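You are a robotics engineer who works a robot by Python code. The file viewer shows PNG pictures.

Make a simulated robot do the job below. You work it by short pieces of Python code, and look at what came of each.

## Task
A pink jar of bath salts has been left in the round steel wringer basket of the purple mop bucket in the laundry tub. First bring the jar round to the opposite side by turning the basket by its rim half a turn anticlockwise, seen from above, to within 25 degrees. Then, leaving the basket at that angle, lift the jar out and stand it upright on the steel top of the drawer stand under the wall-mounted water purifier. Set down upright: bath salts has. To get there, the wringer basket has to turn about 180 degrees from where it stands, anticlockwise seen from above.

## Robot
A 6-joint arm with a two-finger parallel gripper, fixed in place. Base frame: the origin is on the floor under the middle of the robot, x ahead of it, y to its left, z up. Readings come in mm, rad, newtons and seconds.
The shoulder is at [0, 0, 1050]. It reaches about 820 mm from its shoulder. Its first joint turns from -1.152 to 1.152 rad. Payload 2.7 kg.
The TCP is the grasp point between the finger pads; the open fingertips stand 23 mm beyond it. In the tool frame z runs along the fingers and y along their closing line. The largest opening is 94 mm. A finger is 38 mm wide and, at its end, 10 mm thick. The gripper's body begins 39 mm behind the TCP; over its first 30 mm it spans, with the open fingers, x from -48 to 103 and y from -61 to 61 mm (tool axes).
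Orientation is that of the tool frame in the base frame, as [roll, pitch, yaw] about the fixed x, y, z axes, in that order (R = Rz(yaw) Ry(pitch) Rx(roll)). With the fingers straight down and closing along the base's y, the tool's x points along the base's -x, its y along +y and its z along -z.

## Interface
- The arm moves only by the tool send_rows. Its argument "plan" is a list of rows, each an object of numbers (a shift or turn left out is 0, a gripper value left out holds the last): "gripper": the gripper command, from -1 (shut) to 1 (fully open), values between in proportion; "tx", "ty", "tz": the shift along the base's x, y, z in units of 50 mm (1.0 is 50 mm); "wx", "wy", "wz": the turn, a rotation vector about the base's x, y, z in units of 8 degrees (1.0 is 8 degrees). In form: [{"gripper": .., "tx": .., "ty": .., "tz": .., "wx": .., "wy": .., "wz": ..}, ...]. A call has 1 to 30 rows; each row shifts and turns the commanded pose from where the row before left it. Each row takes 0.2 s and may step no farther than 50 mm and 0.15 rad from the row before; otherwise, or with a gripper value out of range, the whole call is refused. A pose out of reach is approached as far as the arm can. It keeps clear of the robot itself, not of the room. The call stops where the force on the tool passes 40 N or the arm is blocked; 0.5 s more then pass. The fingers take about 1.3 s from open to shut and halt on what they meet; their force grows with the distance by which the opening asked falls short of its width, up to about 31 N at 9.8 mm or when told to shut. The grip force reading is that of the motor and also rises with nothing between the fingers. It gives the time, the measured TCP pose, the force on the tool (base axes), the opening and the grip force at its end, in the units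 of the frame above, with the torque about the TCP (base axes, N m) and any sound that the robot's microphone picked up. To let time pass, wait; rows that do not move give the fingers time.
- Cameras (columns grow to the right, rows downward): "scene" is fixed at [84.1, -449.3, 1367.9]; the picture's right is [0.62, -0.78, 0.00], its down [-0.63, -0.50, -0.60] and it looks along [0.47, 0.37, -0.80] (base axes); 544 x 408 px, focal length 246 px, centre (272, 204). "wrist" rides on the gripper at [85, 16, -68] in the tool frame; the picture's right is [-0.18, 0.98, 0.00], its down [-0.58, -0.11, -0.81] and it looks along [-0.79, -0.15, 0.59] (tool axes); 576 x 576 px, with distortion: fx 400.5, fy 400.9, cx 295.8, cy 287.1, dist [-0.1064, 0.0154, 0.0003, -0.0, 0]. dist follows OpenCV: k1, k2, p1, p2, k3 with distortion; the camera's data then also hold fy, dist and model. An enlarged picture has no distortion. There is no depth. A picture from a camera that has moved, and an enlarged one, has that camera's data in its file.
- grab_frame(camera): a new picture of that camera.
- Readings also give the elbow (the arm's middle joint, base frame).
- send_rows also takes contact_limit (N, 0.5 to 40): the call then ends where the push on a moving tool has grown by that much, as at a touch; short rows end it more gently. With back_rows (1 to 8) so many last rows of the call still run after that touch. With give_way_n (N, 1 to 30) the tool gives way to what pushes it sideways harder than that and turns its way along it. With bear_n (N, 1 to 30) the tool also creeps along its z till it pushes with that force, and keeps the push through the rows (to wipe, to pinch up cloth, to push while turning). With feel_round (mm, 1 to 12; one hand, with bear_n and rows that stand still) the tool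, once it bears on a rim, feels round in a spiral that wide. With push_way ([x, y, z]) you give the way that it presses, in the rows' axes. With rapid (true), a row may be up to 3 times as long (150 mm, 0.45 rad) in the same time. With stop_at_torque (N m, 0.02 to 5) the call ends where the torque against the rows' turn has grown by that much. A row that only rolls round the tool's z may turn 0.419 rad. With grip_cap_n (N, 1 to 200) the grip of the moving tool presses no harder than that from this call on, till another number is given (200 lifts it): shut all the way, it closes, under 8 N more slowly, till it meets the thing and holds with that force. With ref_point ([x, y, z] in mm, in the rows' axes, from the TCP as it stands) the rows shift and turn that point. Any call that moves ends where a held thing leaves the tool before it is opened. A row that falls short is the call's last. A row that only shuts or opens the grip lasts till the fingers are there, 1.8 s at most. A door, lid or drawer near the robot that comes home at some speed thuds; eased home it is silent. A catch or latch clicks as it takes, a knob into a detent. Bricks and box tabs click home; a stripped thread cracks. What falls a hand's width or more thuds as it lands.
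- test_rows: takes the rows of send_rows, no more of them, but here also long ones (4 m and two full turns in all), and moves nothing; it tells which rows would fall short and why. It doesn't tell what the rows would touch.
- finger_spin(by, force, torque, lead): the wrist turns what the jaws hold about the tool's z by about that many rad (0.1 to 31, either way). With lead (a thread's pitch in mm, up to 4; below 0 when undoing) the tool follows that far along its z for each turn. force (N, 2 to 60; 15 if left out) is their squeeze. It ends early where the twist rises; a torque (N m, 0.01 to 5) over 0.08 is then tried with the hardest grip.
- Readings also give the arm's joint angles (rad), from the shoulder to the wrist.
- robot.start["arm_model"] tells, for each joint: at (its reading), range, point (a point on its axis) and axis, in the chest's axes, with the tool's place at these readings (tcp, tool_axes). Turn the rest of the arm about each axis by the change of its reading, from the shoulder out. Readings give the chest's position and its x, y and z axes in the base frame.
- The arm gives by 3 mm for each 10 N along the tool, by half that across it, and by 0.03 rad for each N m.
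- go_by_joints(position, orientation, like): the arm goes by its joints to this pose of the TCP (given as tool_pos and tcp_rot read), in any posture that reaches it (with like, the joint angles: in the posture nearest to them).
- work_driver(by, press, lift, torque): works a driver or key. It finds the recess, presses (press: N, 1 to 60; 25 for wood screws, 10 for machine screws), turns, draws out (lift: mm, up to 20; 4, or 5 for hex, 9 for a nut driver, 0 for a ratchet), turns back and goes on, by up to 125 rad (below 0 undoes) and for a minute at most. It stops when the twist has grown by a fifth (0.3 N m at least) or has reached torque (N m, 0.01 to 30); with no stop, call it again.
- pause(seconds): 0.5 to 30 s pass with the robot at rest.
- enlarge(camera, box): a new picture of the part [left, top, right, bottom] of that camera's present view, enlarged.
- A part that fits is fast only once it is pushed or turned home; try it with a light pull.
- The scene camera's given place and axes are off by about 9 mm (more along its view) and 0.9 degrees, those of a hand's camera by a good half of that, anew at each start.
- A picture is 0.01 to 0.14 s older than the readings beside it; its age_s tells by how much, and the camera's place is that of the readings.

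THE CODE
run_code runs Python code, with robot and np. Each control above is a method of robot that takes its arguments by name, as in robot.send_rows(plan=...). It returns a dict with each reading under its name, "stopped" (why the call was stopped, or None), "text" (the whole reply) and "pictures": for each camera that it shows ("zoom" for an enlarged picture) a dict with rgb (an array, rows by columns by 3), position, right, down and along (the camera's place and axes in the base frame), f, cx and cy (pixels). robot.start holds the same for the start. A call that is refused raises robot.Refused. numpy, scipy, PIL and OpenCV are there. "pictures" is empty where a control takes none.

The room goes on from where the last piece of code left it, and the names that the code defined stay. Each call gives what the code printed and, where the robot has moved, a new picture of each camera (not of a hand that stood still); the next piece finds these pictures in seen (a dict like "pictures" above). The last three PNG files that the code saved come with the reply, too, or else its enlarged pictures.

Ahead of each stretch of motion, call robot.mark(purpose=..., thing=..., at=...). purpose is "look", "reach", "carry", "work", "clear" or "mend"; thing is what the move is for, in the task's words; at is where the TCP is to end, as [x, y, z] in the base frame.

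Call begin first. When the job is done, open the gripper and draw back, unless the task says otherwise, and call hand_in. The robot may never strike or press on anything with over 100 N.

Request:
begin()

```text
The code runs in /workdir/runs/start0.
clock: 0.0
tool_pos: [345.1, -159.9, 992.3]
tcp_rot: [3.142, 0.0, 3.141]
force: [0.4, 0.2, 0.9]
ft_torque: [0.03, 0.0, 0.01]
width: 94.1
finger_force: 0.0
joint angles: [0.304, 0.279, 0.0, 1.995, 0.0, 0.866, -0.304]
elbow: [109.2, -33.4, 1348.5]
chest position: [-0.1, 0.7, 1050.2]
chest axes: [[1.0, 0.0, 0.0], [0.0, 1.0, 0.0], [0.0, 0.0, 1.0]]
at 0 s; pictures: scene, wrist
```

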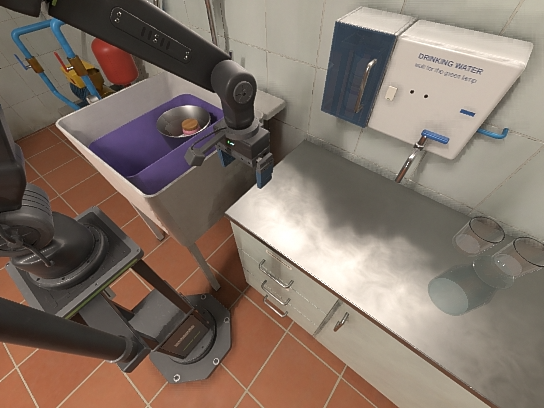

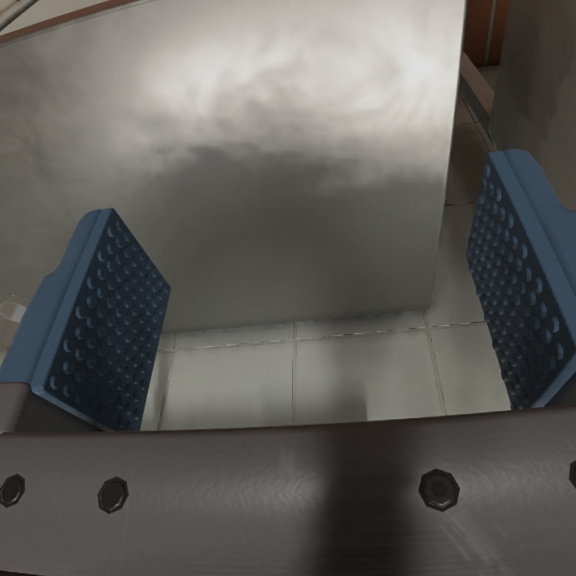

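```python
print(robot.start.keys())
print(robot.start['arm_model'])
for k,v in robot.start['pictures'].items():
    print(k,{a:b for a,b in v.items() if a!='rgb'})
r=robot.enlarge(camera='scene',box=[140,85,230,155])
z1=r['pictures']['zoom']
print({a:b for a,b in z1.items() if a!='rgb'}, z1['rgb'].shape)
r=robot.enlarge(camera='scene',box=[40,40,300,240])
z2=r['pictures']['zoom']
r=robot.enlarge(camera='scene',box=[210,100,544,400])
z3=r['pictures']['zoom']
```

```text
dict_keys(['stopped', 'text', 'clock', 'tool_pos', 'tcp_rot', 'force', 'ft_torque', 'width', 'finger_force', 'joint angles', 'elbow', 'chest position', 'chest axes', 'pictures', 'arm_model'])
{'at': [0.30299, 0.27995, 0.0, 1.99578, -0.00017, 0.86586, -0.30281], 'range': [[-1.11701, 1.11701], [-1.46608, 2.05949], [0.0, 0.0], [0.03491, 2.56563], [-2.86234, 2.86234], [-2.00713, 2.00713], [-3.00197, 3.00197]], 'point': [[0.0, 0.0, -117.0], [0.0, 0.0, 0.0], [25.3, -7.9, 92.3], [110.3, -34.5, 299.7], [202.2, -63.2, 254.9], [345.9, -159.1, 113.9], [345.9, -159.1, 48.9]], 'axis': [[0.0, 0.0, -1.0], [0.2984, 0.9545, 0.0], [0.0, 0.0, 0.0], [0.2984, 0.9545, 0.0], [0.727, -0.2272, -0.648], [0.2982, 0.9545, -0.0002], [-0.0001, -0.0002, -1.0]], 'slides': [False, False, False, False, False, False, False], 'tcp': [345.9, -159.1, -58.1], 'tool_axes': [[-1.0, 0.0, 0.0001], [0.0, 1.0, -0.0002], [-0.0001, -0.0002, -1.0]]}
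scene {'position': array([  84.1, -449.3, 1367.9]), 'right': array([ 0.6201, -0.7845,  0.    ]), 'down': array([-0.6267, -0.4953, -0.6016]), 'along': array([ 0.472 ,  0.373 , -0.7988]), 'f': 246.5, 'cx': 272.0, 'cy': 204.0, 'age_s': 0.09}
wrist {'position': array([ 261. , -144. , 1059.4]), 'right': array([1.846e-01, 9.828e-01, 5.000e-04]), 'down': array([ 0.5813, -0.1095,  0.8063]), 'along': array([ 0.7925, -0.1485, -0.5916]), 'f': 400.5, 'cx': 295.8, 'cy': 287.1, 'fy': 400.9, 'dist': array([-0.1064,  0.0154,  0.0003, -0.    ,  0.    ]), 'model': 'radial', 'age_s': 0.066}
{'position': array([  84.1, -449.3, 1367.9]), 'right': array([ 0.6201, -0.7845,  0.    ]), 'down': array([-0.6267, -0.4953, -0.6016]), 'along': array([ 0.472 ,  0.373 , -0.7988]), 'f': 1436.8, 'cx': 779.1, 'cy': 693.6, 'age_s': 0.09} (408, 544, 3)
at 0 s; pictures: 002_zoom.png, 003_zoom.png, 004_zoom.png
```

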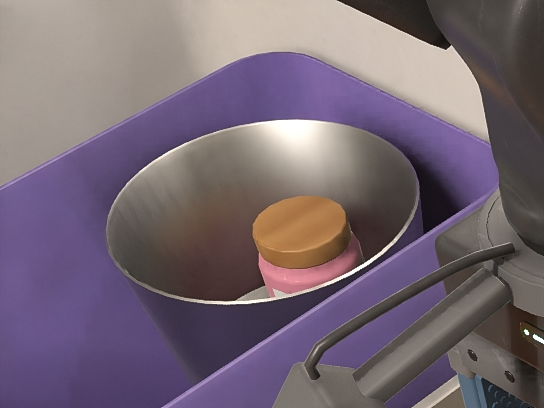

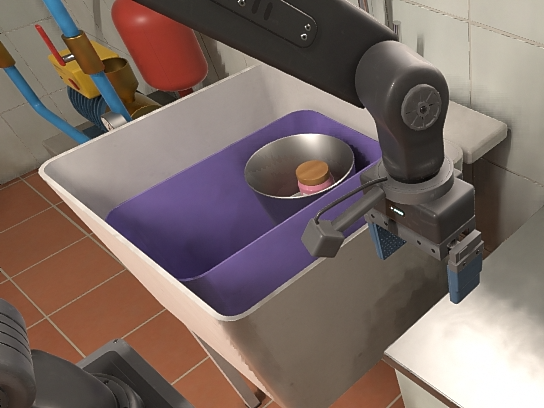

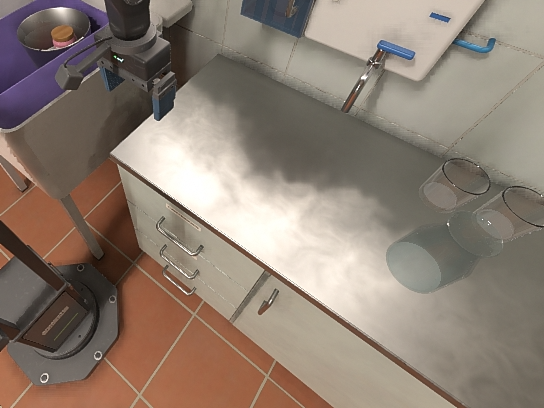

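```python
import cv2
from PIL import Image, ImageDraw
from scipy.spatial.transform import Rotation as Rot
from scipy.optimize import least_squares
np.set_printoptions(precision=3,suppress=True)
def ray(p,u,v):
    f=p['f'];fy=p.get('fy',f)
    if 'dist' in p and p['dist'] is not None:
        K=np.array([[f,0,p['cx']],[0,fy,p['cy']],[0,0,1]])
        x,y=cv2.undistortPointsIter(np.array([[[u,v]]],float),K,np.array(p['dist']),None,None,(3,100,1e-9))[0,0]
    else:
        x=(u-p['cx'])/f;y=(v-p['cy'])/fy
    d=np.array(p['along'])+x*np.array(p['right'])+y*np.array(p['down'])
    return np.array(p['position'],float),d/np.linalg.norm(d)
def onz(p,u,v,z):
    o,d=ray(p,u,v);return o+d*(z-o[2])/d[2]
def proj(p,P):
    P=np.atleast_2d(P)-p['position']
    x=P@p['right']/(P@p['along']);y=P@p['down']/(P@p['along'])
    if 'dist' in p and p['dist'] is not None:
        k1,k2,p1,p2,k3=p['dist'];r2=x*x+y*y;s=1+k1*r2+k2*r2**2+k3*r2**3
        x,y=x*s+2*p1*x*y+p2*(r2+2*x*x),y*s+p1*(r2+2*y*y)+2*p2*x*y
    return np.c_[p['cx']+p['f']*x,p['cy']+p.get('fy',p['f'])*y]
def tri(*obs):
    A=np.zeros((3,3));b=np.zeros(3);R=[ray(*o) for o in obs]
    for o,d in R:
        M=np.eye(3)-np.outer(d,d);A+=M;b+=M@o
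    X=np.linalg.solve(A,b)
    return X,[np.linalg.norm(np.cross(X-o,d)) for o,d in R]
S0=robot.start['pictures']['scene'];W0=robot.start['pictures']['wrist']
print(tri((S0,305,139),(W0,431,307)))
print(tri((z3,219,54),(W0,431,307)))
for z in (800,850,900,950):
    print(z,[onz(z1,u,v,z) for u,v in [(107,225),(420,185),(290,120),(230,303)]])
    print('  tub',[onz(z2,u,v,z) for u,v in [(39,170),(228,321),(255,66),(508,128)]])
    print('  counter',[onz(z3,u,v,z) for u,v in [(111,153),(219,54),(460,406)]])
print('leg',onz(z3,98,257,0),onz(z3,22,190,0))
r=robot.enlarge(camera='wrist',box=[376,0,576,200])
r=robot.enlarge(camera='scene',box=[150,0,330,135]); z4=r['pictures']['zoom']
r=robot.enlarge(camera='scene',box=[170,90,310,195]); z5=r['pictures']['zoom']
```

```text
(array([850.453, -24.167, 689.703]), [np.float64(2.7764121294227353), np.float64(2.7764121294227055)])
(array([848.047, -25.445, 689.796]), [np.float64(4.270372021084922), np.float64(4.270372021084904)])
800 [array([448.183, 400.305, 800.   ]), array([606.452, 272.296, 800.   ]), array([603.686, 402.389, 800.   ]), array([446.507, 272.55 , 800.   ])]
  tub [array([209.798, 704.82 , 800.   ]), array([213.349, 116.515, 800.   ]), array([713.464, 726.603, 800.   ]), array([870.459,  99.352, 800.   ])]
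  counter [array([ 315.233, -100.407,  800.   ]), array([719.703, -98.035, 800.   ]), array([ 309.796, -755.656,  800.   ])]
850 [array([416.128, 325.503, 850.   ]), array([560.463, 208.764, 850.   ]), array([557.94 , 327.403, 850.   ]), array([414.599, 208.995, 850.   ])]
  tub [array([198.731, 603.207, 850.   ]), array([201.969,  66.699, 850.   ]), array([658.053, 623.072, 850.   ]), array([801.225,  51.047, 850.   ])]
  counter [array([ 294.883, -131.125,  850.   ]), array([ 663.742, -128.961,  850.   ]), array([ 289.925, -728.684,  850.   ])]
900 [array([384.073, 250.7  , 900.   ]), array([514.473, 145.232, 900.   ]), array([512.194, 252.417, 900.   ]), array([382.692, 145.441, 900.   ])]
  tub [array([187.664, 501.594, 900.   ]), array([190.59 ,  16.883, 900.   ]), array([602.641, 519.541, 900.   ]), array([731.991,   2.741, 900.   ])]
  counter [array([ 274.533, -161.843,  900.   ]), array([ 607.781, -159.888,  900.   ]), array([ 270.054, -701.711,  900.   ])]
950 [array([352.017, 175.898, 950.   ]), array([468.483,  81.7  , 950.   ]), array([466.447, 177.431, 950.   ]), array([350.784,  81.887, 950.   ])]
  tub [array([176.597, 399.981, 950.   ]), array([179.21 , -32.934, 950.   ]), array([547.23, 416.01, 950.  ]), array([662.757, -45.564, 950.   ])]
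  counter [array([ 254.183, -192.56 ,  950.   ]), array([ 551.82 , -190.815,  950.   ]), array([ 250.183, -674.738,  950.   ])]
leg [240.551  67.656   0.   ] [238.116 565.266   0.   ]
at 0 s; pictures: 005_zoom.png, 006_zoom.png, 007_zoom.png
```

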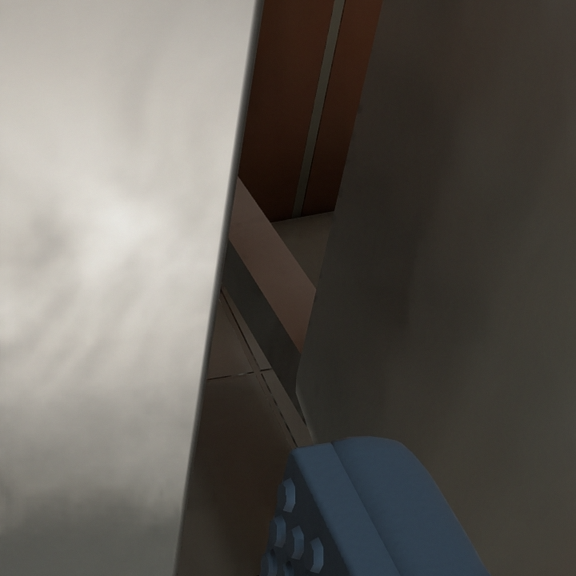

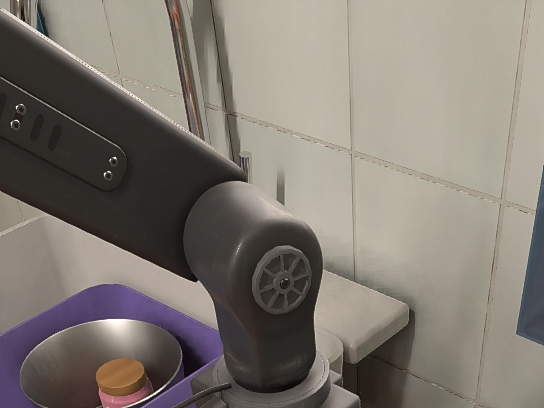

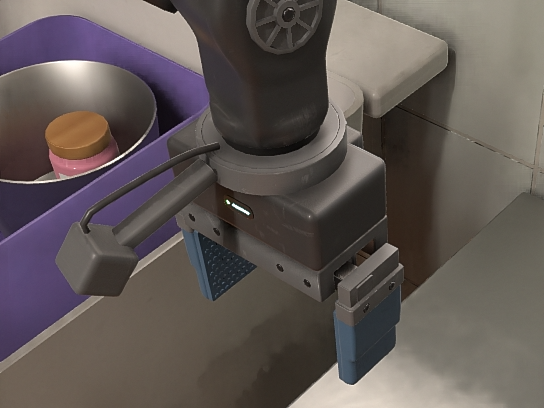

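```python
r=robot.enlarge(camera='scene',box=[130,0,270,105]); z6=r['pictures']['zoom']
r=robot.enlarge(camera='scene',box=[0,0,200,150]); z7=r['pictures']['zoom']
r=robot.enlarge(camera='scene',box=[300,0,544,200]); z8=r['pictures']['zoom']
```

```text
at 0 s; pictures: 008_zoom.png, 009_zoom.png, 010_zoom.png
```

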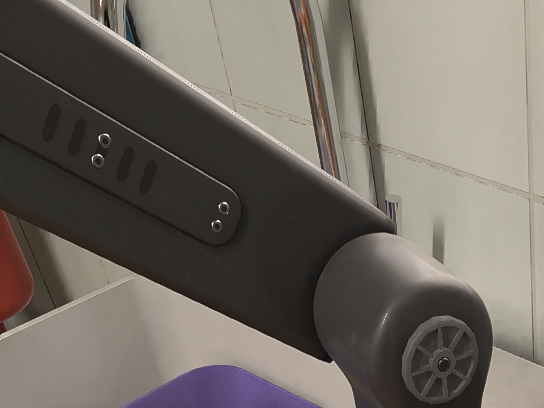

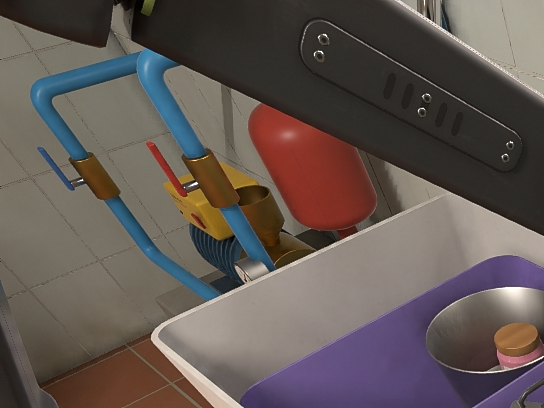

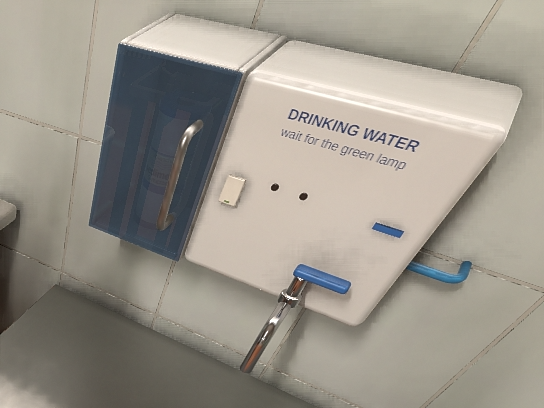

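```python
def onax(p,u,v,ax,val):
    o,d=ray(p,u,v);return o+d*(val-o[ax])/d[ax]
for y in (300,350,385,420):
    print(y,[onax(z6,u,v,1,y) for u,v in [(300,5),(330,170),(393,200),(105,5),(110,25)]])
# rim edge fit
def rimpts(img,pts,search=5):
    pass
Image.fromarray(z1['rgb']).resize((1632,1224),Image.LANCZOS).save('a.png')
```

```text
300 [array([ 710.225,  300.   , 1136.929]), array([ 713.039,  300.   , 1019.401]), array([784.759, 300.   , 973.072]), array([ 540.466,  300.   , 1169.11 ]), array([ 539.768,  300.   , 1158.258])]
350 [array([ 752.006,  350.   , 1121.516]), array([755.008, 350.   , 996.146]), array([831.514, 350.   , 946.725]), array([ 570.919,  350.   , 1155.845]), array([ 570.174,  350.   , 1144.269])]
385 [array([ 781.252,  385.   , 1110.727]), array([784.386, 385.   , 979.868]), array([864.241, 385.   , 928.283]), array([ 592.236,  385.   , 1146.559]), array([ 591.458,  385.   , 1134.476])]
420 [array([ 810.499,  420.   , 1099.939]), array([813.763, 420.   , 963.589]), array([896.969, 420.   , 909.84 ]), array([ 613.553,  420.   , 1137.273]), array([ 612.742,  420.   , 1124.684])]
at 0 s; pictures: a.png
```

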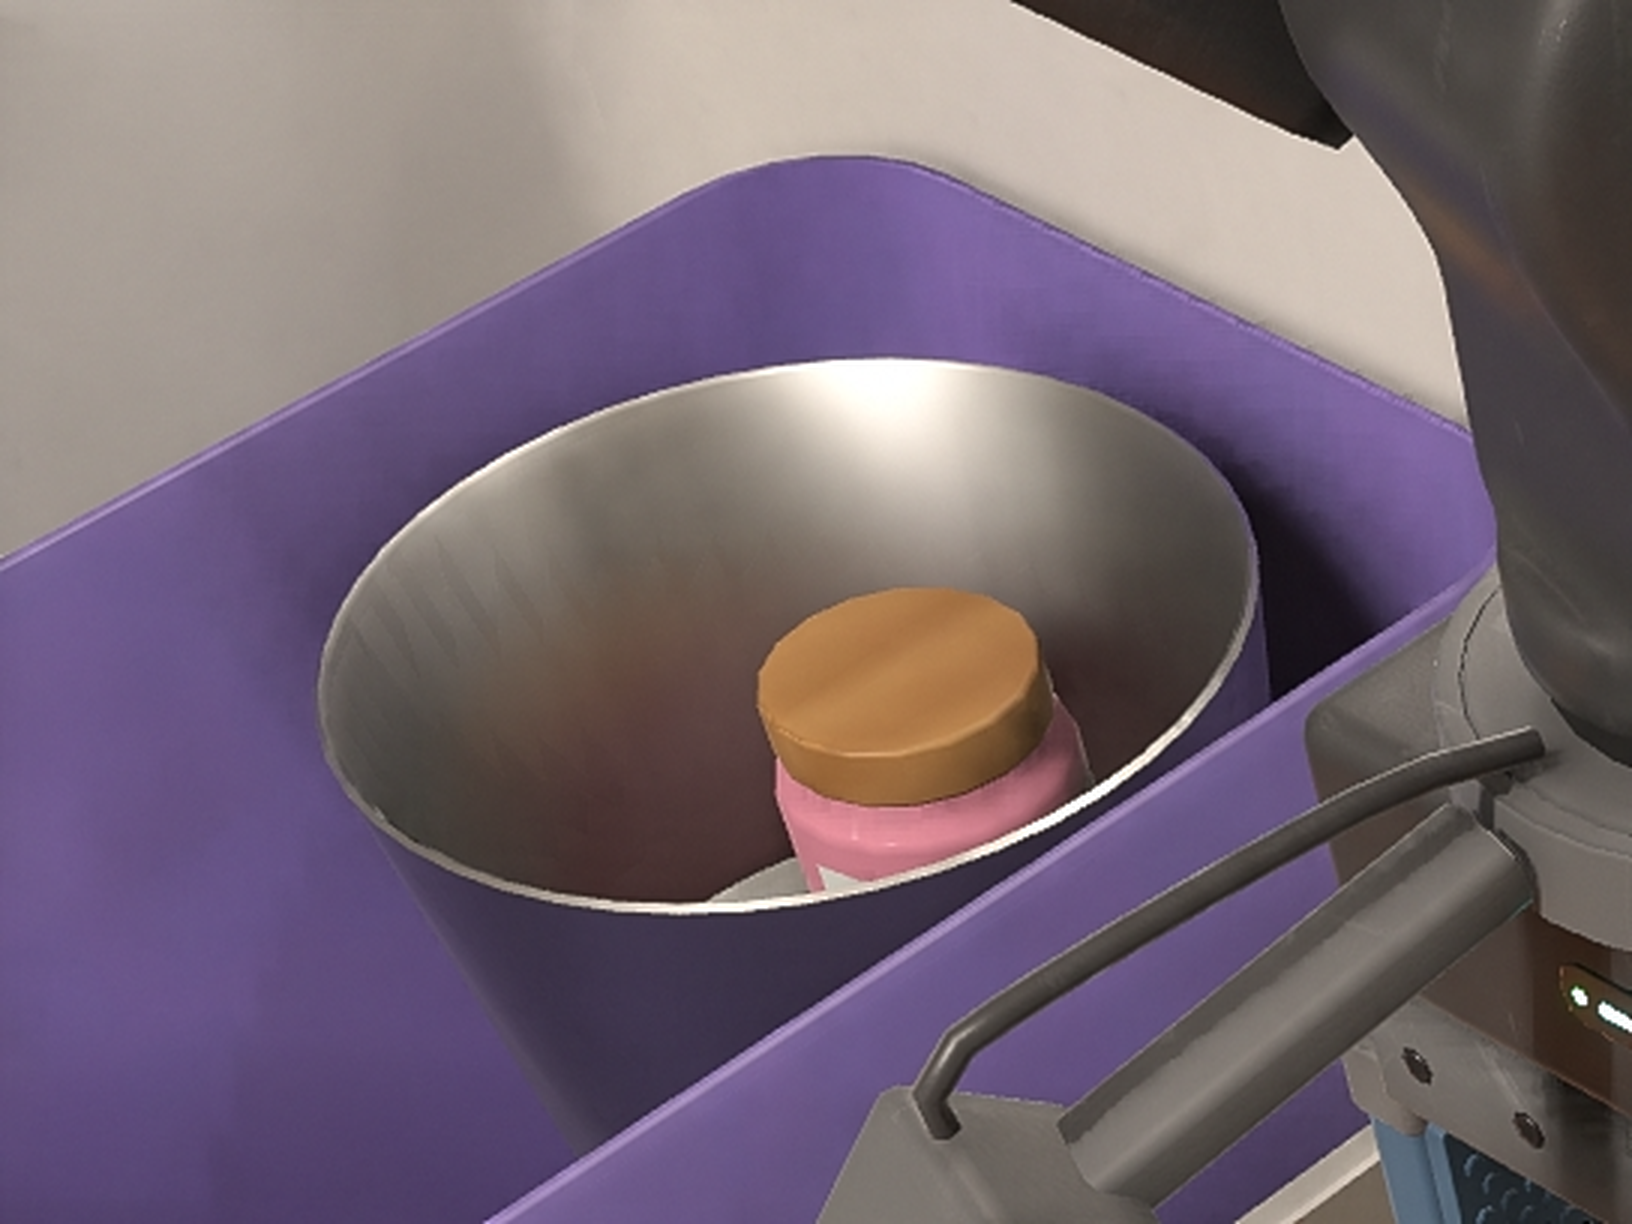

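```python
state={'r':robot.start}
def Rof(r): return Rot.from_euler('xyz',r['tcp_rot'])
def Rdown(psi): return Rot.from_euler('z',psi,degrees=True)*Rot.from_matrix(np.diag([-1.,1,-1]))
def g_of(w): return float(np.clip(w/94*2-1,-1,1))
def rows_from(P,Rs,G=None):
    rows=[]
    for i in range(1,len(P)):
        d=(P[i]-P[i-1])/50; w=(Rs[i]*Rs[i-1].inv()).as_rotvec(degrees=True)/8
        row=dict(tx=float(d[0]),ty=float(d[1]),tz=float(d[2]),wx=float(w[0]),wy=float(w[1]),wz=float(w[2]))
        if G is not None and G[i] is not None: row['gripper']=float(G[i])
        rows.append(row)
    return rows
def ease(n,a=0.25):
    t=np.linspace(0,1,2001); v=np.minimum(1,np.minimum(t,1-t)/a); s=np.cumsum(v); s=(s-s[0])/(s[-1]-s[0])
    return np.interp(np.linspace(0,1,n+1),t,s)
def bez(C,s):
    C=[np.array(c,float) for c in C]
    t=np.linspace(0,1,400)[:,None]; Q=[c+0*t for c in C]
    while len(Q)>1: Q=[(1-t)*a+t*b for a,b in zip(Q[:-1],Q[1:])]
    Q=Q[0]; L=np.r_[0,np.cumsum(np.linalg.norm(np.diff(Q,axis=0),axis=1))]
    return np.c_[[np.interp(s*L[-1],L,Q[:,k]) for k in range(3)]].T
def plan(ctrl,R1,n,w=None,a=0.25):
    r=state['r']; p0=np.array(r['tool_pos'],float); R0=Rof(r); s=ease(n,a)
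    P=bez([p0]+list(ctrl),s); rv=(R1*R0.inv()).as_rotvec()
    Rs=[Rot.from_rotvec(rv*k)*R0 for k in s]
    G=None if w is None else [g_of(w)]*(n+1)
    return rows_from(P,Rs,G)
def send(rows,**k):
    r=robot.send_rows(plan=rows,**k); state['r']=r; print(r['text']); return r
rows=plan([[360,100,990],[415,320,940]],Rdown(0),15)
print(robot.test_rows(plan=rows)['text'])
robot.mark(purpose='reach',thing='rim of the wringer basket',at=[415,320,940])
r=send(rows)
W1=r['pictures']['wrist'];S1=r['pictures']['scene']
```

```text
every row is in reach
clock: 3.5
tool_pos: [416.2, 320.1, 939.0]
tcp_rot: [-3.14, 0.0, 3.141]
force: [0.8, -0.1, -0.4]
ft_torque: [0.01, 0.02, -0.01]
width: 94.1
finger_force: 0.1
joint angles: [-0.749, 0.757, 0.0, 1.393, 0.0, 0.991, 0.749]
elbow: [174.9, 165.7, 1262.3]
joints allow a turn about the tool's z of: [2.269, -3.665]
chest position: [-0.1, 0.7, 1050.2]
chest axes: [[1.0, 0.0, 0.0], [0.0, 1.0, 0.0], [0.0, 0.0, 1.0]]
Traceback (most recent call last):
  File "code5", line 35, in <module>
    W1=r['pictures']['wrist'];S1=r['pictures']['scene']
       ~~~~~~~~~~~~~^^^^^^^^^
KeyError: 'wrist'
at 3 s; pictures: scene, wrist
```

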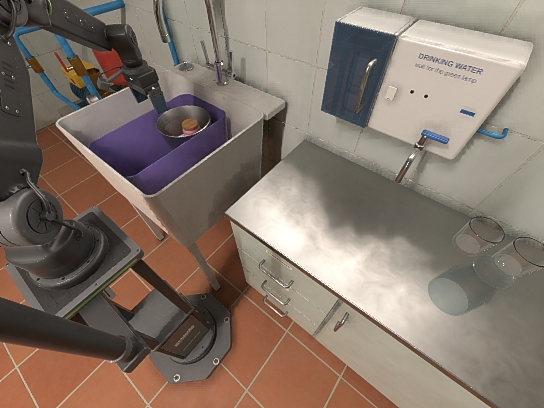

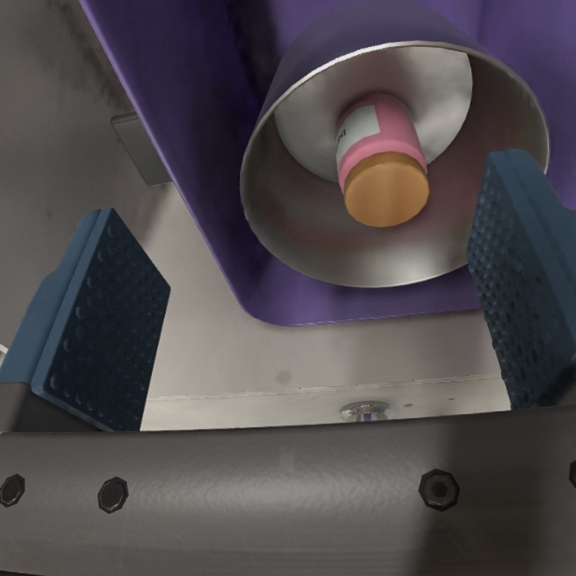

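```python
W1=seen['wrist'];S1=seen['scene']
print({a:b for a,b in W1.items() if a!='rgb'})
wz1=robot.enlarge(camera='wrist',box=[226,0,566,340])['pictures']['zoom']
sz1=robot.enlarge(camera='scene',box=[140,85,230,155])['pictures']['zoom']
sz2=robot.enlarge(camera='scene',box=[100,0,260,120])['pictures']['zoom']
print({a:b for a,b in wz1.items() if a!='rgb'})
```

```text
{'position': array([ 332.1,  337. , 1008.6]), 'right': array([ 0.184,  0.983, -0.002]), 'down': array([ 0.582, -0.108,  0.806]), 'along': array([ 0.792, -0.149, -0.592]), 'f': 400.5, 'cx': 295.8, 'cy': 287.1, 'fy': 400.9, 'dist': array([-0.106,  0.015,  0.   , -0.   ,  0.   ]), 'model': 'radial', 'age_s': 0.075}
{'position': array([ 332.1,  337. , 1008.6]), 'right': array([ 0.184,  0.983, -0.002]), 'down': array([ 0.582, -0.108,  0.806]), 'along': array([ 0.792, -0.149, -0.592]), 'f': 612.0, 'cx': 113.4, 'cy': 490.9, 'age_s': 0.075}
at 3 s; pictures: 014_zoom.png, 015_zoom.png, 016_zoom.png
```

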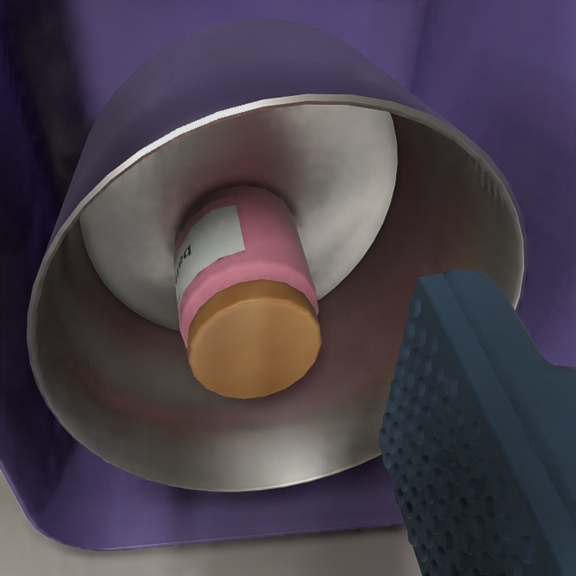

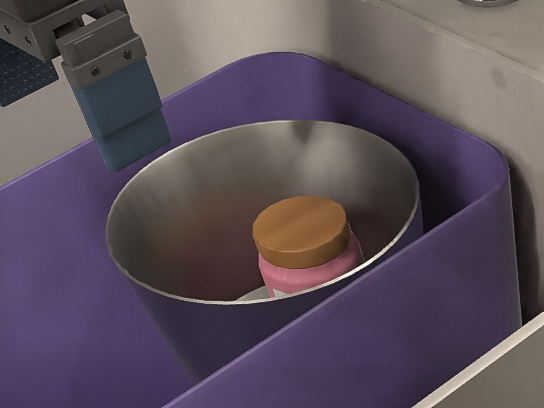

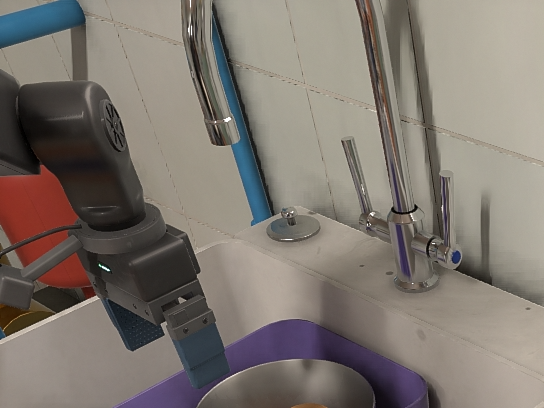

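```python
rimW=[(29,330),(38,277),(66,222),(110,175),(170,135),(240,107),(310,97),(380,101),(440,121),(490,163),(518,220),(524,265),(380,456),(320,479),(240,491),(160,483),(90,451),(45,398)]
rimS=[(x/3,y/3) for x,y in [(320,700),(345,600),(420,515),(520,447),(650,392),(800,361),(900,358),(1050,378),(1180,437),(1250,530),(1250,610),(1190,720),(1080,802),(950,862),(800,900),(680,908),(520,888),(400,832),(340,770)]]
lidW=[(189,360),(197,332),(222,309),(260,298),(297,305),(317,325),(320,345),(308,373),(280,392),(245,398),(210,388)]
lidS=[(x/3,y/3) for x,y in [(758,695),(775,645),(830,607),(920,587),(1000,602),(1040,650),(1025,695),(960,738),(860,756),(785,738)]]
def fitc(obs,x0,fixz=None):
    def res(x):
        z=x[2] if fixz is None else fixz
        return np.array([np.linalg.norm(onz(p,u,v,z)[:2]-x[:2])-x[3] for p,pts in obs for u,v in pts]+([x[2]-fixz] if fixz is not None else []))
    s=least_squares(res,x0); return s.x,np.sqrt(np.mean(s.fun**2))
print('rim',fitc([(wz1,rimW),(z1,rimS)],[525,337,800,100]))
for z in (770,780,790,800,810):
    print(z,fitc([(wz1,rimW)],[525,337,z,100],z),fitc([(z1,rimS)],[525,337,z,100],z))
print('lid',fitc([(wz1,lidW),(z1,lidS)],[555,337,770,30]))
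for z in (750,760,770,780,790):
    print(z,fitc([(wz1,lidW)],[555,337,z,30],z),fitc([(z1,lidS)],[555,337,z,30],z))
print('tap base',tri((sz2,415,281),(W1,365,410)))
print('spot',tri((sz1,500,79),(W1,284,377)))
```

```text
rim (array([542.148, 367.94 , 778.637, 108.95 ]), np.float64(4.030795491473831))
770 (array([550.613, 371.874, 770.   , 117.263]), np.float64(0.6913487237055456)) (array([550.056, 378.255, 770.   , 107.003]), np.float64(0.6209848399372656))
780 (array([541.455, 370.412, 780.   , 112.348]), np.float64(0.6623735047740473)) (array([542.263, 364.414, 780.   , 105.214]), np.float64(0.6105987412595814))
790 (array([532.297, 368.951, 790.   , 107.434]), np.float64(0.6333982858425478)) (array([534.47 , 350.573, 790.   , 103.424]), np.float64(0.6002126425819313))
800 (array([523.139, 367.489, 800.   , 102.519]), np.float64(0.6044230669110346)) (array([526.677, 336.732, 800.   , 101.635]), np.float64(0.589826543904261))
810 (array([513.981, 366.028, 810.   ,  97.604]), np.float64(0.5754478479795407)) (array([518.883, 322.891, 810.   ,  99.845]), np.float64(0.5794404452266225))
lid (array([568.007, 371.041, 748.427,  34.464]), np.float64(1.1643820990389704))
750 (array([566.677, 370.856, 750.   ,  35.219]), np.float64(0.6914515411075502)) (array([566.716, 368.829, 750.   ,  33.316]), np.float64(0.2862288178282424))
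760 (array([557.606, 369.547, 760.   ,  33.858]), np.float64(0.6647132757899173)) (array([558.905, 355.588, 760.   ,  32.777]), np.float64(0.28159653399871504))
770 (array([548.535, 368.238, 770.   ,  32.496]), np.float64(0.6379750104724947)) (array([551.095, 342.348, 770.   ,  32.237]), np.float64(0.27696425016913906))
780 (array([539.464, 366.928, 780.   ,  31.134]), np.float64(0.611236745155303)) (array([543.284, 329.107, 780.   ,  31.698]), np.float64(0.27233196633957946))
790 (array([530.393, 365.619, 790.   ,  29.772]), np.float64(0.58449847983773)) (array([535.473, 315.867, 790.   ,  31.159]), np.float64(0.2676996825100536))
tap base (array([743.262, 331.563, 865.561]), [np.float64(3.129417859292485), np.float64(3.1294178592924924)])
spot (array([679.995, 259.205, 850.373]), [np.float64(2.560671264890003), np.float64(2.5606712648902676)])
at 3 s; pictures: none, as the robot has not moved
```

```python
fz1=robot.enlarge(camera='scene',box=[110,60,200,128])['pictures']['zoom']
fwL=robot.enlarge(camera='wrist',box=[0,190,250,440])['pictures']['zoom']
fwR=robot.enlarge(camera='wrist',box=[296,140,576,420])['pictures']['zoom']
def up(p,name,k=2,gain=1.0):
    Image.fromarray(np.clip(p['rgb']*float(gain),0,255).astype(np.uint8)).resize((p['rgb'].shape[1]*k,p['rgb'].shape[0]*k),Image.LANCZOS).save(name)
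up(fz1,'a.png',3,1.5);up(fwL,'b.png',2,1.8);up(fwR,'c.png',2,1.8)
```

```text
at 3 s; pictures: a.png, b.png, c.png
```

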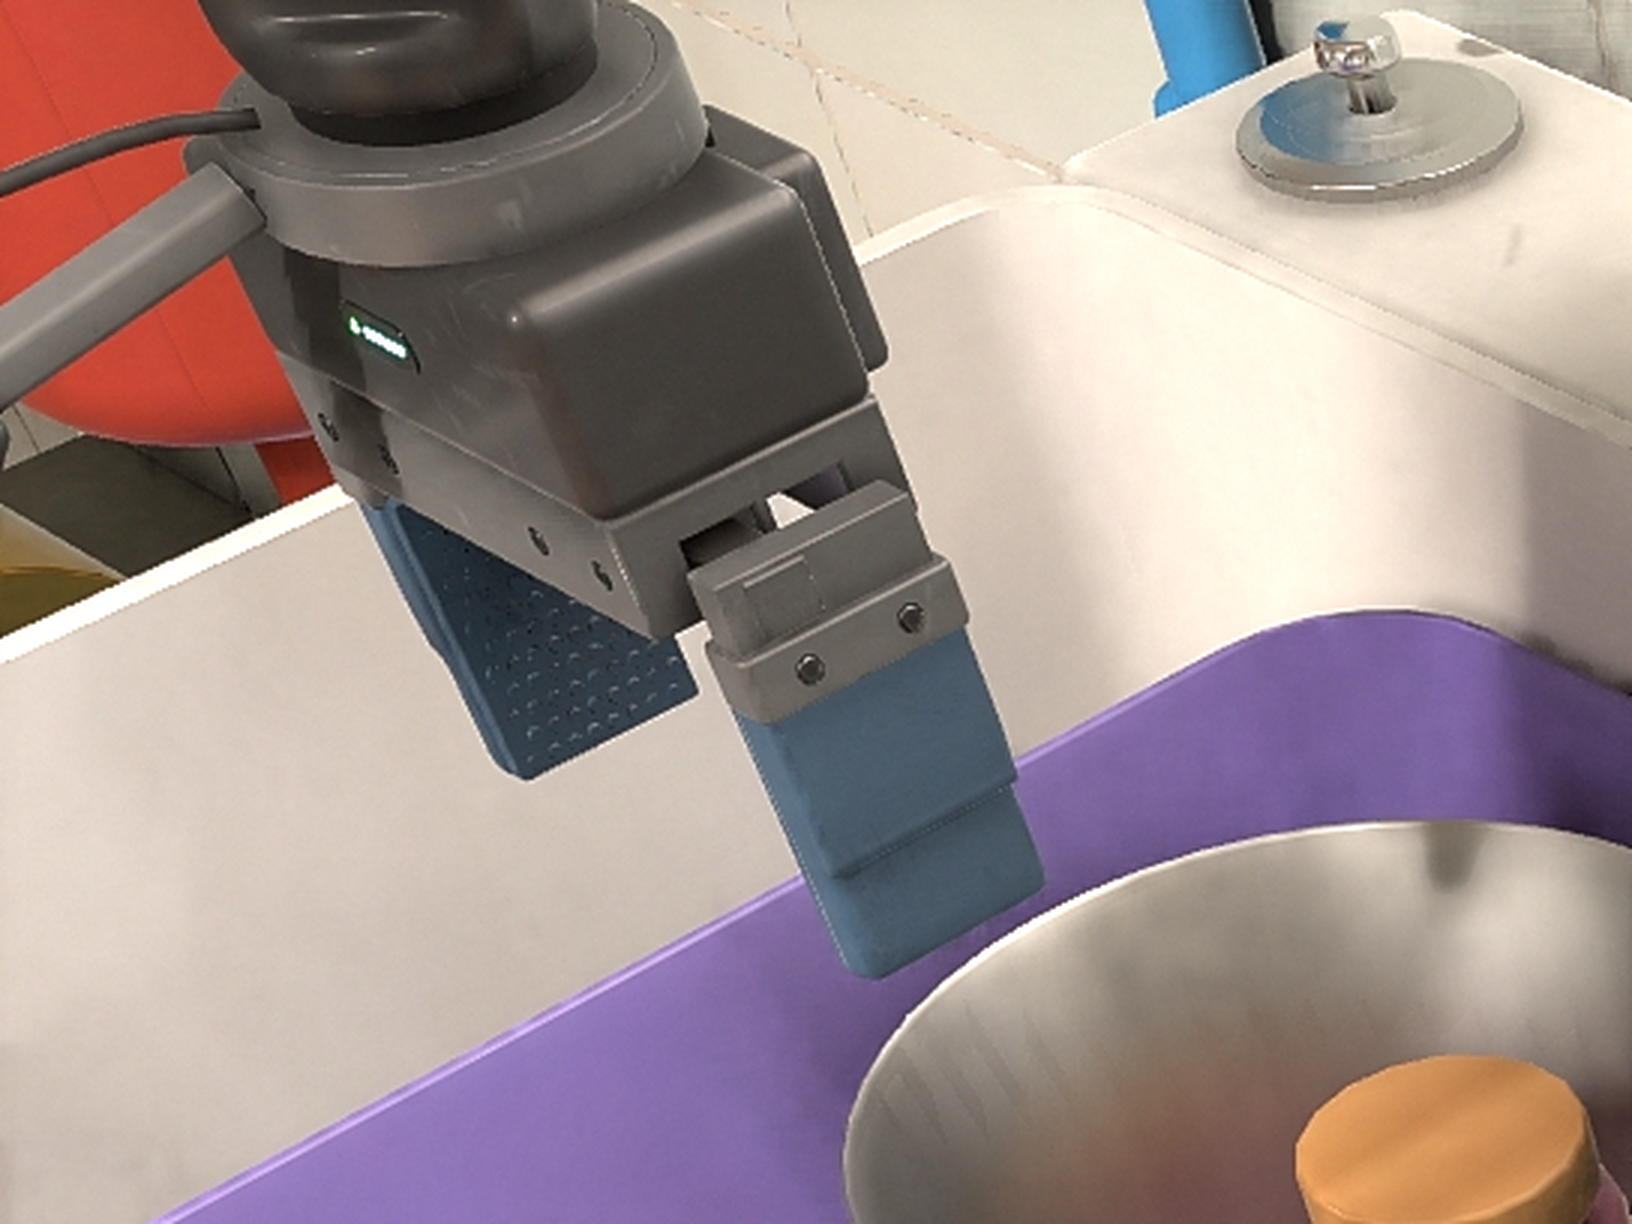

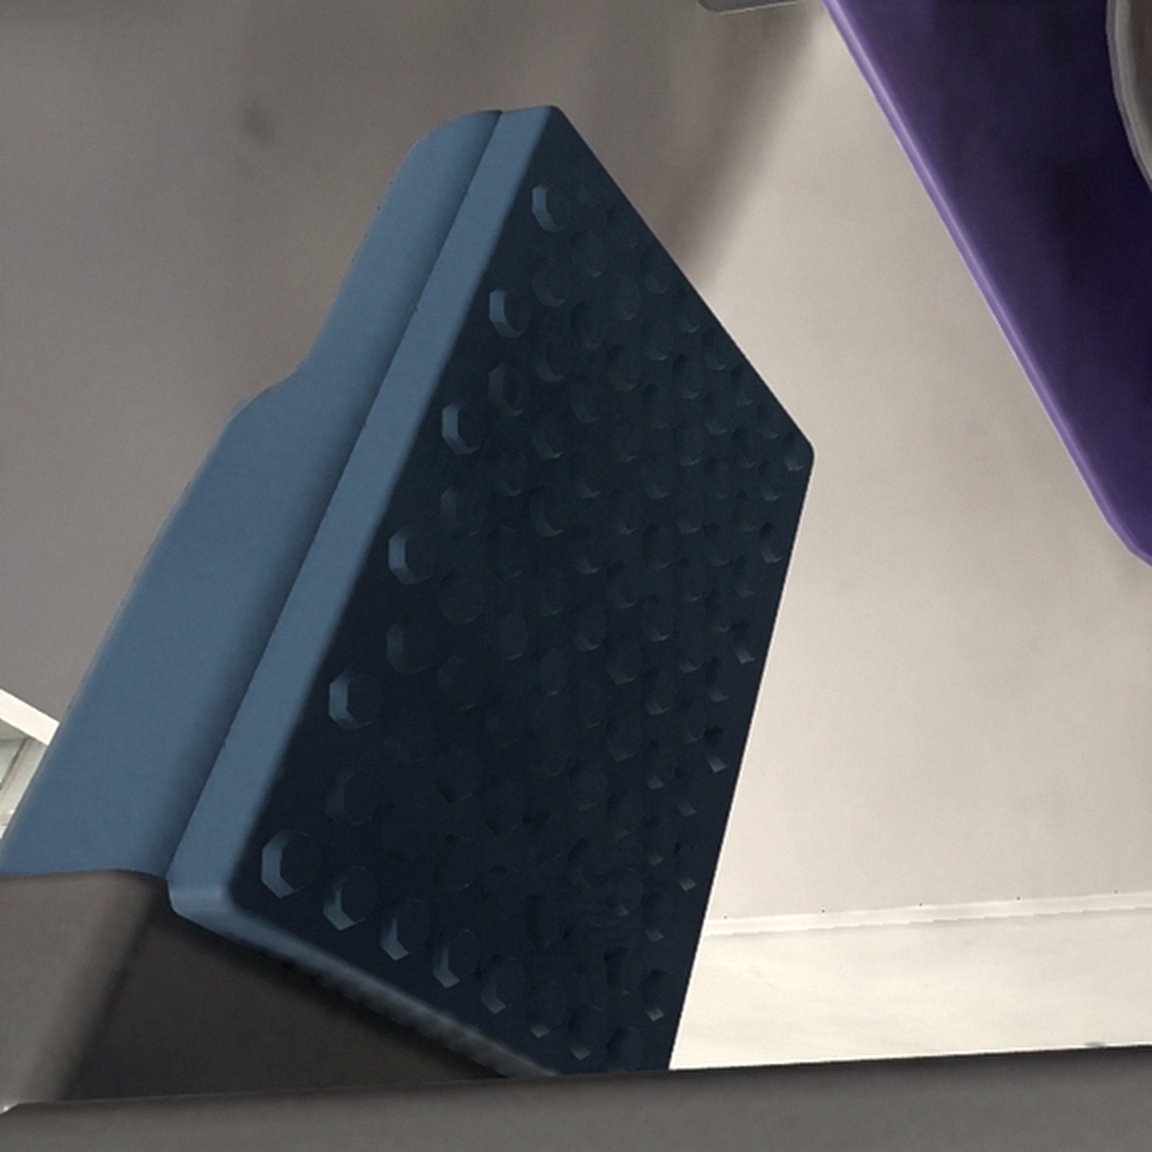

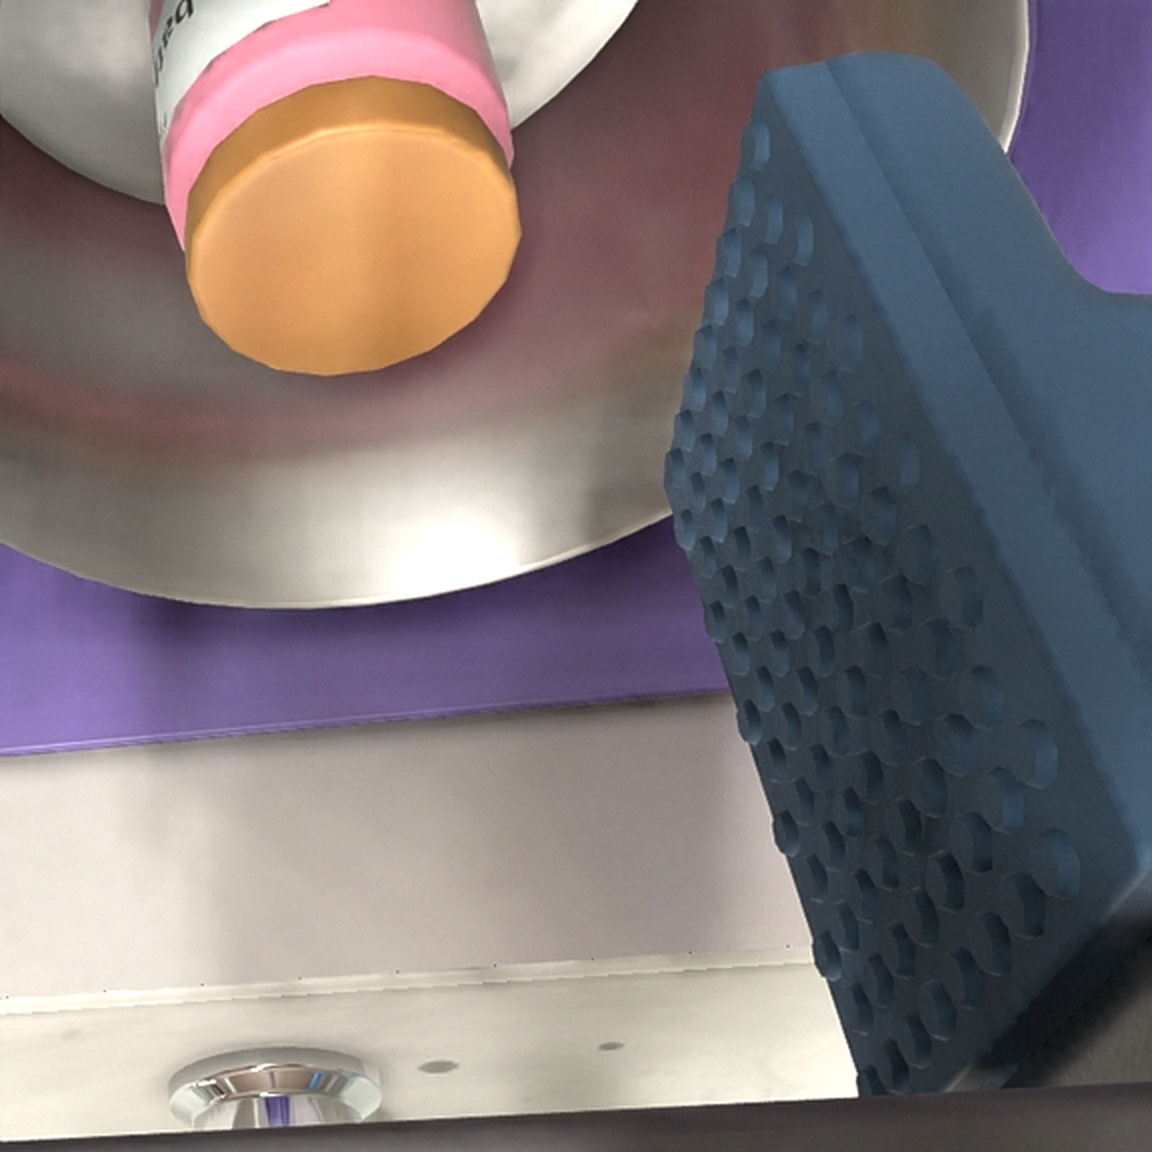

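```python
r0=robot.start;r1=state['r']
def T(r,pt): return np.array(r['tool_pos'])+Rof(r).apply(pt)
fo=[('s',fz1,r1,(19,47,23),(527/3,781/3)),('s',fz1,r1,(-19,47,23),(699/3,692/3)),
    ('s',z5,r0,(19,47,23),(213,301)),
    ('w',fwL,r1,(19,-47,23),(555/2,103/2)),('w',fwL,r1,(-19,-47,23),(816/2,452/2)),
    ('w',fwR,r1,(19,47,23),(762/2,70/2)),('w',fwR,r1,(-19,47,23),(664/2,485/2))]
for c,p,r,pt,uv in fo: print(c,proj(p,T(r,pt)),uv)
def corr(p,c,r,x):
    q=dict(p)
    if c=='s': dR=Rot.from_rotvec(x[3:6],degrees=True); dp=x[0:3]
    else:
        R=Rof(r); dR=Rot.from_rotvec(R.apply(x[9:12]),degrees=True); dp=R.apply(x[6:9])
    q['position']=p['position']+dp
    for k in('right','down','along'): q[k]=dR.apply(np.array(p[k]))
    return q
circ=[[('w',wz1,r1,rimW),('s',z1,r0,rimS)],[('w',wz1,r1,lidW),('s',z1,r0,lidS)]]
ties=[[('s',sz1,r1,(500,79)),('w',W1,r1,(284,377))],
      [('s',sz2,r1,(390,273)),('w',fwR,r1,(438/2,1067/2))],
      [('s',sz2,r1,(362,267)),('w',fwR,r1,(611/2,1046/2))],
      [('s',z5,r0,(531,193)),('w',W0,r0,(431,307))]]
def res(x):
    out=list(x[0:3]/7)+list(x[3:6]/0.6)+list(x[6:9]/3.5)+list(x[9:12]/0.35)+list(x[12:15]/0.7)
    for c,p,r,pt,uv in fo:
        pt=np.array(pt,float); pt=pt+np.sign(pt)*x[12:15]
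        out+=list((proj(corr(p,c,r,x),T(r,pt))[0]-uv)/2)
    for i,ob in enumerate(circ):
        C=x[15+4*i:19+4*i]
        for c,p,r,pts in ob:
            q=corr(p,c,r,x)
            out+=[(np.linalg.norm(onz(q,u,v,C[2])[:2]-C[:2])-C[3])/0.8 for u,v in pts]
    for t in ties:
        X,e=tri(*[(corr(p,c,r,x),*uv) for c,p,r,uv in t])
        for c,p,r,uv in t: out+=list((proj(corr(p,c,r,x),X)[0]-uv)/1.2)
    return np.array(out)
s=least_squares(res,np.r_[np.zeros(15),530,360,790,104,555,360,760,33]);X=s.x
cov=np.linalg.inv(s.jac.T@s.jac)
print(X,np.sqrt(np.diag(cov)),s.cost,len(s.fun),sep='\n')
for t in ties: print(tri(*[(corr(p,c,r,X),*uv) for c,p,r,uv in t]))
```

```text
s [[162.531 266.318]] (175.66666666666666, 260.3333333333333)
s [[221.981 236.855]] (233.0, 230.66666666666666)
s [[200.945 308.292]] (213, 301)
w [[304.19    7.317]] (277.5, 51.5)
w [[420.322 179.462]] (408.0, 226.0)
w [[313.451   2.139]] (381.0, 35.0)
w [[282.462 199.256]] (332.0, 242.5)
[ -3.591   2.801   0.006   0.132   0.519  -0.038  -4.464  -2.099  12.895
   0.515   0.269   0.183  -0.277   0.809  -0.516 530.675 363.16  781.5
 104.388 552.805 363.374 754.641  32.71 ]
[2.745 2.279 3.323 0.13  0.14  0.143 0.767 0.569 1.033 0.18  0.166 0.184
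 0.232 0.467 0.685 1.008 0.778 1.323 0.387 1.137 0.873 1.479 0.212]
20.76426101702175
103
(array([668.364, 259.053, 846.398]), [np.float64(0.3093435584887423), np.float64(0.30934355848863476)])
(array([728.793, 370.793, 858.888]), [np.float64(0.3859139126069082), np.float64(0.3859139126067998)])
(array([719.801, 410.978, 858.406]), [np.float64(0.38156152779763974), np.float64(0.38156152779792246)])
(array([833.106, -34.13 , 688.529]), [np.float64(0.011511010927082128), np.float64(0.011511010927314902)])
at 3 s; pictures: none, as the robot has not moved
```

```python
cs=lambda p:corr(p,'s',r0,X)
cw1=lambda p:corr(p,'w',r1,X)
for z in (770,780,790,800,810):
    print(z,'right S',[onz(cs(sz1),u,v,z)[:2] for u,v in[(165,406),(330,297),(480,198)]],'W',[onz(cw1(W1),u,v,z)[:2] for u,v in[(81,0),(160,152),(240,300)]])
    print('   back S',[onz(cs(sz1),u,v,z)[:2] for u,v in[(340,70),(480,140)]],'W',[onz(cw1(W1),u,v,z)[:2] for u,v in[(320,323),(470,310)]])
    print('   left S',[onz(cs(sz1),u,v,z)[:2] for u,v in[(0,187),(220,68)]])
print('tap base',tri((cs(sz2),415,281),(cw1(fwR),275/2,1092/2)))
for y in (280,300,331,360,400):
    print(y,[onax(cs(sz2),u,v,1,y) for u,v in [(224,140),(195,20),(367,5),(402,200)]])
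# basket floor
flW=[(82,215),(88,260),(120,303),(170,329),(325,295),(370,245),(394,190),(395,130)]
for z in (640,650,660,670,680): print(z,fitc([(cw1(wz1),flW)],[530,363,z,80],z))
sp=robot.enlarge(camera='scene',box=[140,0,230,68])['pictures']['zoom'];up(sp,'a.png',2)
```

```text
770 right S [array([368.014, 265.297]), array([500.308, 265.491]), array([637.659, 265.616])] W [array([376.908, 213.718]), array([472.028, 214.428]), array([647.732, 216.332])]
   back S [array([688.75 , 469.802]), array([687.948, 316.577])] W [array([704.541, 288.681]), array([706.685, 446.388])]
   left S [array([438.649, 544.84 ]), array([633.991, 545.713])]
780 right S [array([363.206, 253.394]), array([493.288, 253.585]), array([628.342, 253.708])] W [array([375.121, 219.086]), array([466.026, 219.764]), array([633.946, 221.584])]
   back S [array([678.579, 454.48 ]), array([677.791, 303.816])] W [array([688.238, 290.728]), array([690.286, 441.448])]
   left S [array([432.66 , 528.262]), array([624.735, 529.121])]
790 right S [array([358.398, 241.492]), array([486.268, 241.679]), array([619.026, 241.8  ])] W [array([373.333, 224.454]), array([460.024, 225.101]), array([620.159, 226.836])]
   back S [array([668.408, 439.157]), array([667.633, 291.056])] W [array([671.934, 292.774]), array([673.888, 436.507])]
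   left S [array([426.671, 511.685]), array([615.48 , 512.529])]
800 right S [array([353.591, 229.589]), array([479.248, 229.773]), array([609.709, 229.892])] W [array([371.546, 229.822]), array([454.022, 230.438]), array([606.373, 232.088])]
   back S [array([658.237, 423.834]), array([657.475, 278.296])] W [array([655.631, 294.821]), array([657.49 , 431.567])]
   left S [array([420.682, 495.108]), array([606.224, 495.937])]
810 right S [array([348.783, 217.686]), array([472.228, 217.867]), array([600.392, 217.984])] W [array([369.758, 235.19 ]), array([448.021, 235.774]), array([592.587, 237.341])]
   back S [array([648.066, 408.512]), array([647.317, 265.535])] W [array([639.328, 296.868]), array([641.092, 426.626])]
   left S [array([414.694, 478.53 ]), array([596.969, 479.345])]
tap base (array([730.93 , 329.678, 861.727]), [np.float64(0.2119624058464588), np.float64(0.2119624058467681)])
280 [array([ 511.411,  280.   , 1084.936]), array([ 518.502,  280.   , 1164.125]), array([ 688.491,  280.   , 1139.347]), array([690.455, 280.   , 978.068])]
300 [array([ 523.274,  300.   , 1077.143]), array([ 530.56 ,  300.   , 1158.513]), array([ 705.228,  300.   , 1133.052]), array([707.247, 300.   , 967.333])]
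331 [array([ 541.66 ,  331.   , 1065.064]), array([ 549.249,  331.   , 1149.813]), array([ 731.171,  331.   , 1123.295]), array([733.273, 331.   , 950.695])]
360 [array([ 558.861,  360.   , 1053.765]), array([ 566.732,  360.   , 1141.675]), array([ 755.44 ,  360.   , 1114.167]), array([757.621, 360.   , 935.129])]
400 [array([ 582.586,  400.   , 1038.179]), array([ 590.848,  400.   , 1130.449]), array([ 788.914,  400.   , 1101.578]), array([791.204, 400.   , 913.66 ])]
640 (array([543.312, 364.474, 640.   ,  92.802]), np.float64(0.8967138648863453))
650 (array([537.5  , 363.642, 650.   ,  90.193]), np.float64(0.8715046234119398))
660 (array([531.688, 362.81 , 660.   ,  87.584]), np.float64(0.8462953819375792))
670 (array([525.875, 361.978, 670.   ,  84.975]), np.float64(0.82108614046324))
680 (array([520.063, 361.146, 680.   ,  82.366]), np.float64(0.7958768989887304))
at 3 s; pictures: a.png
```

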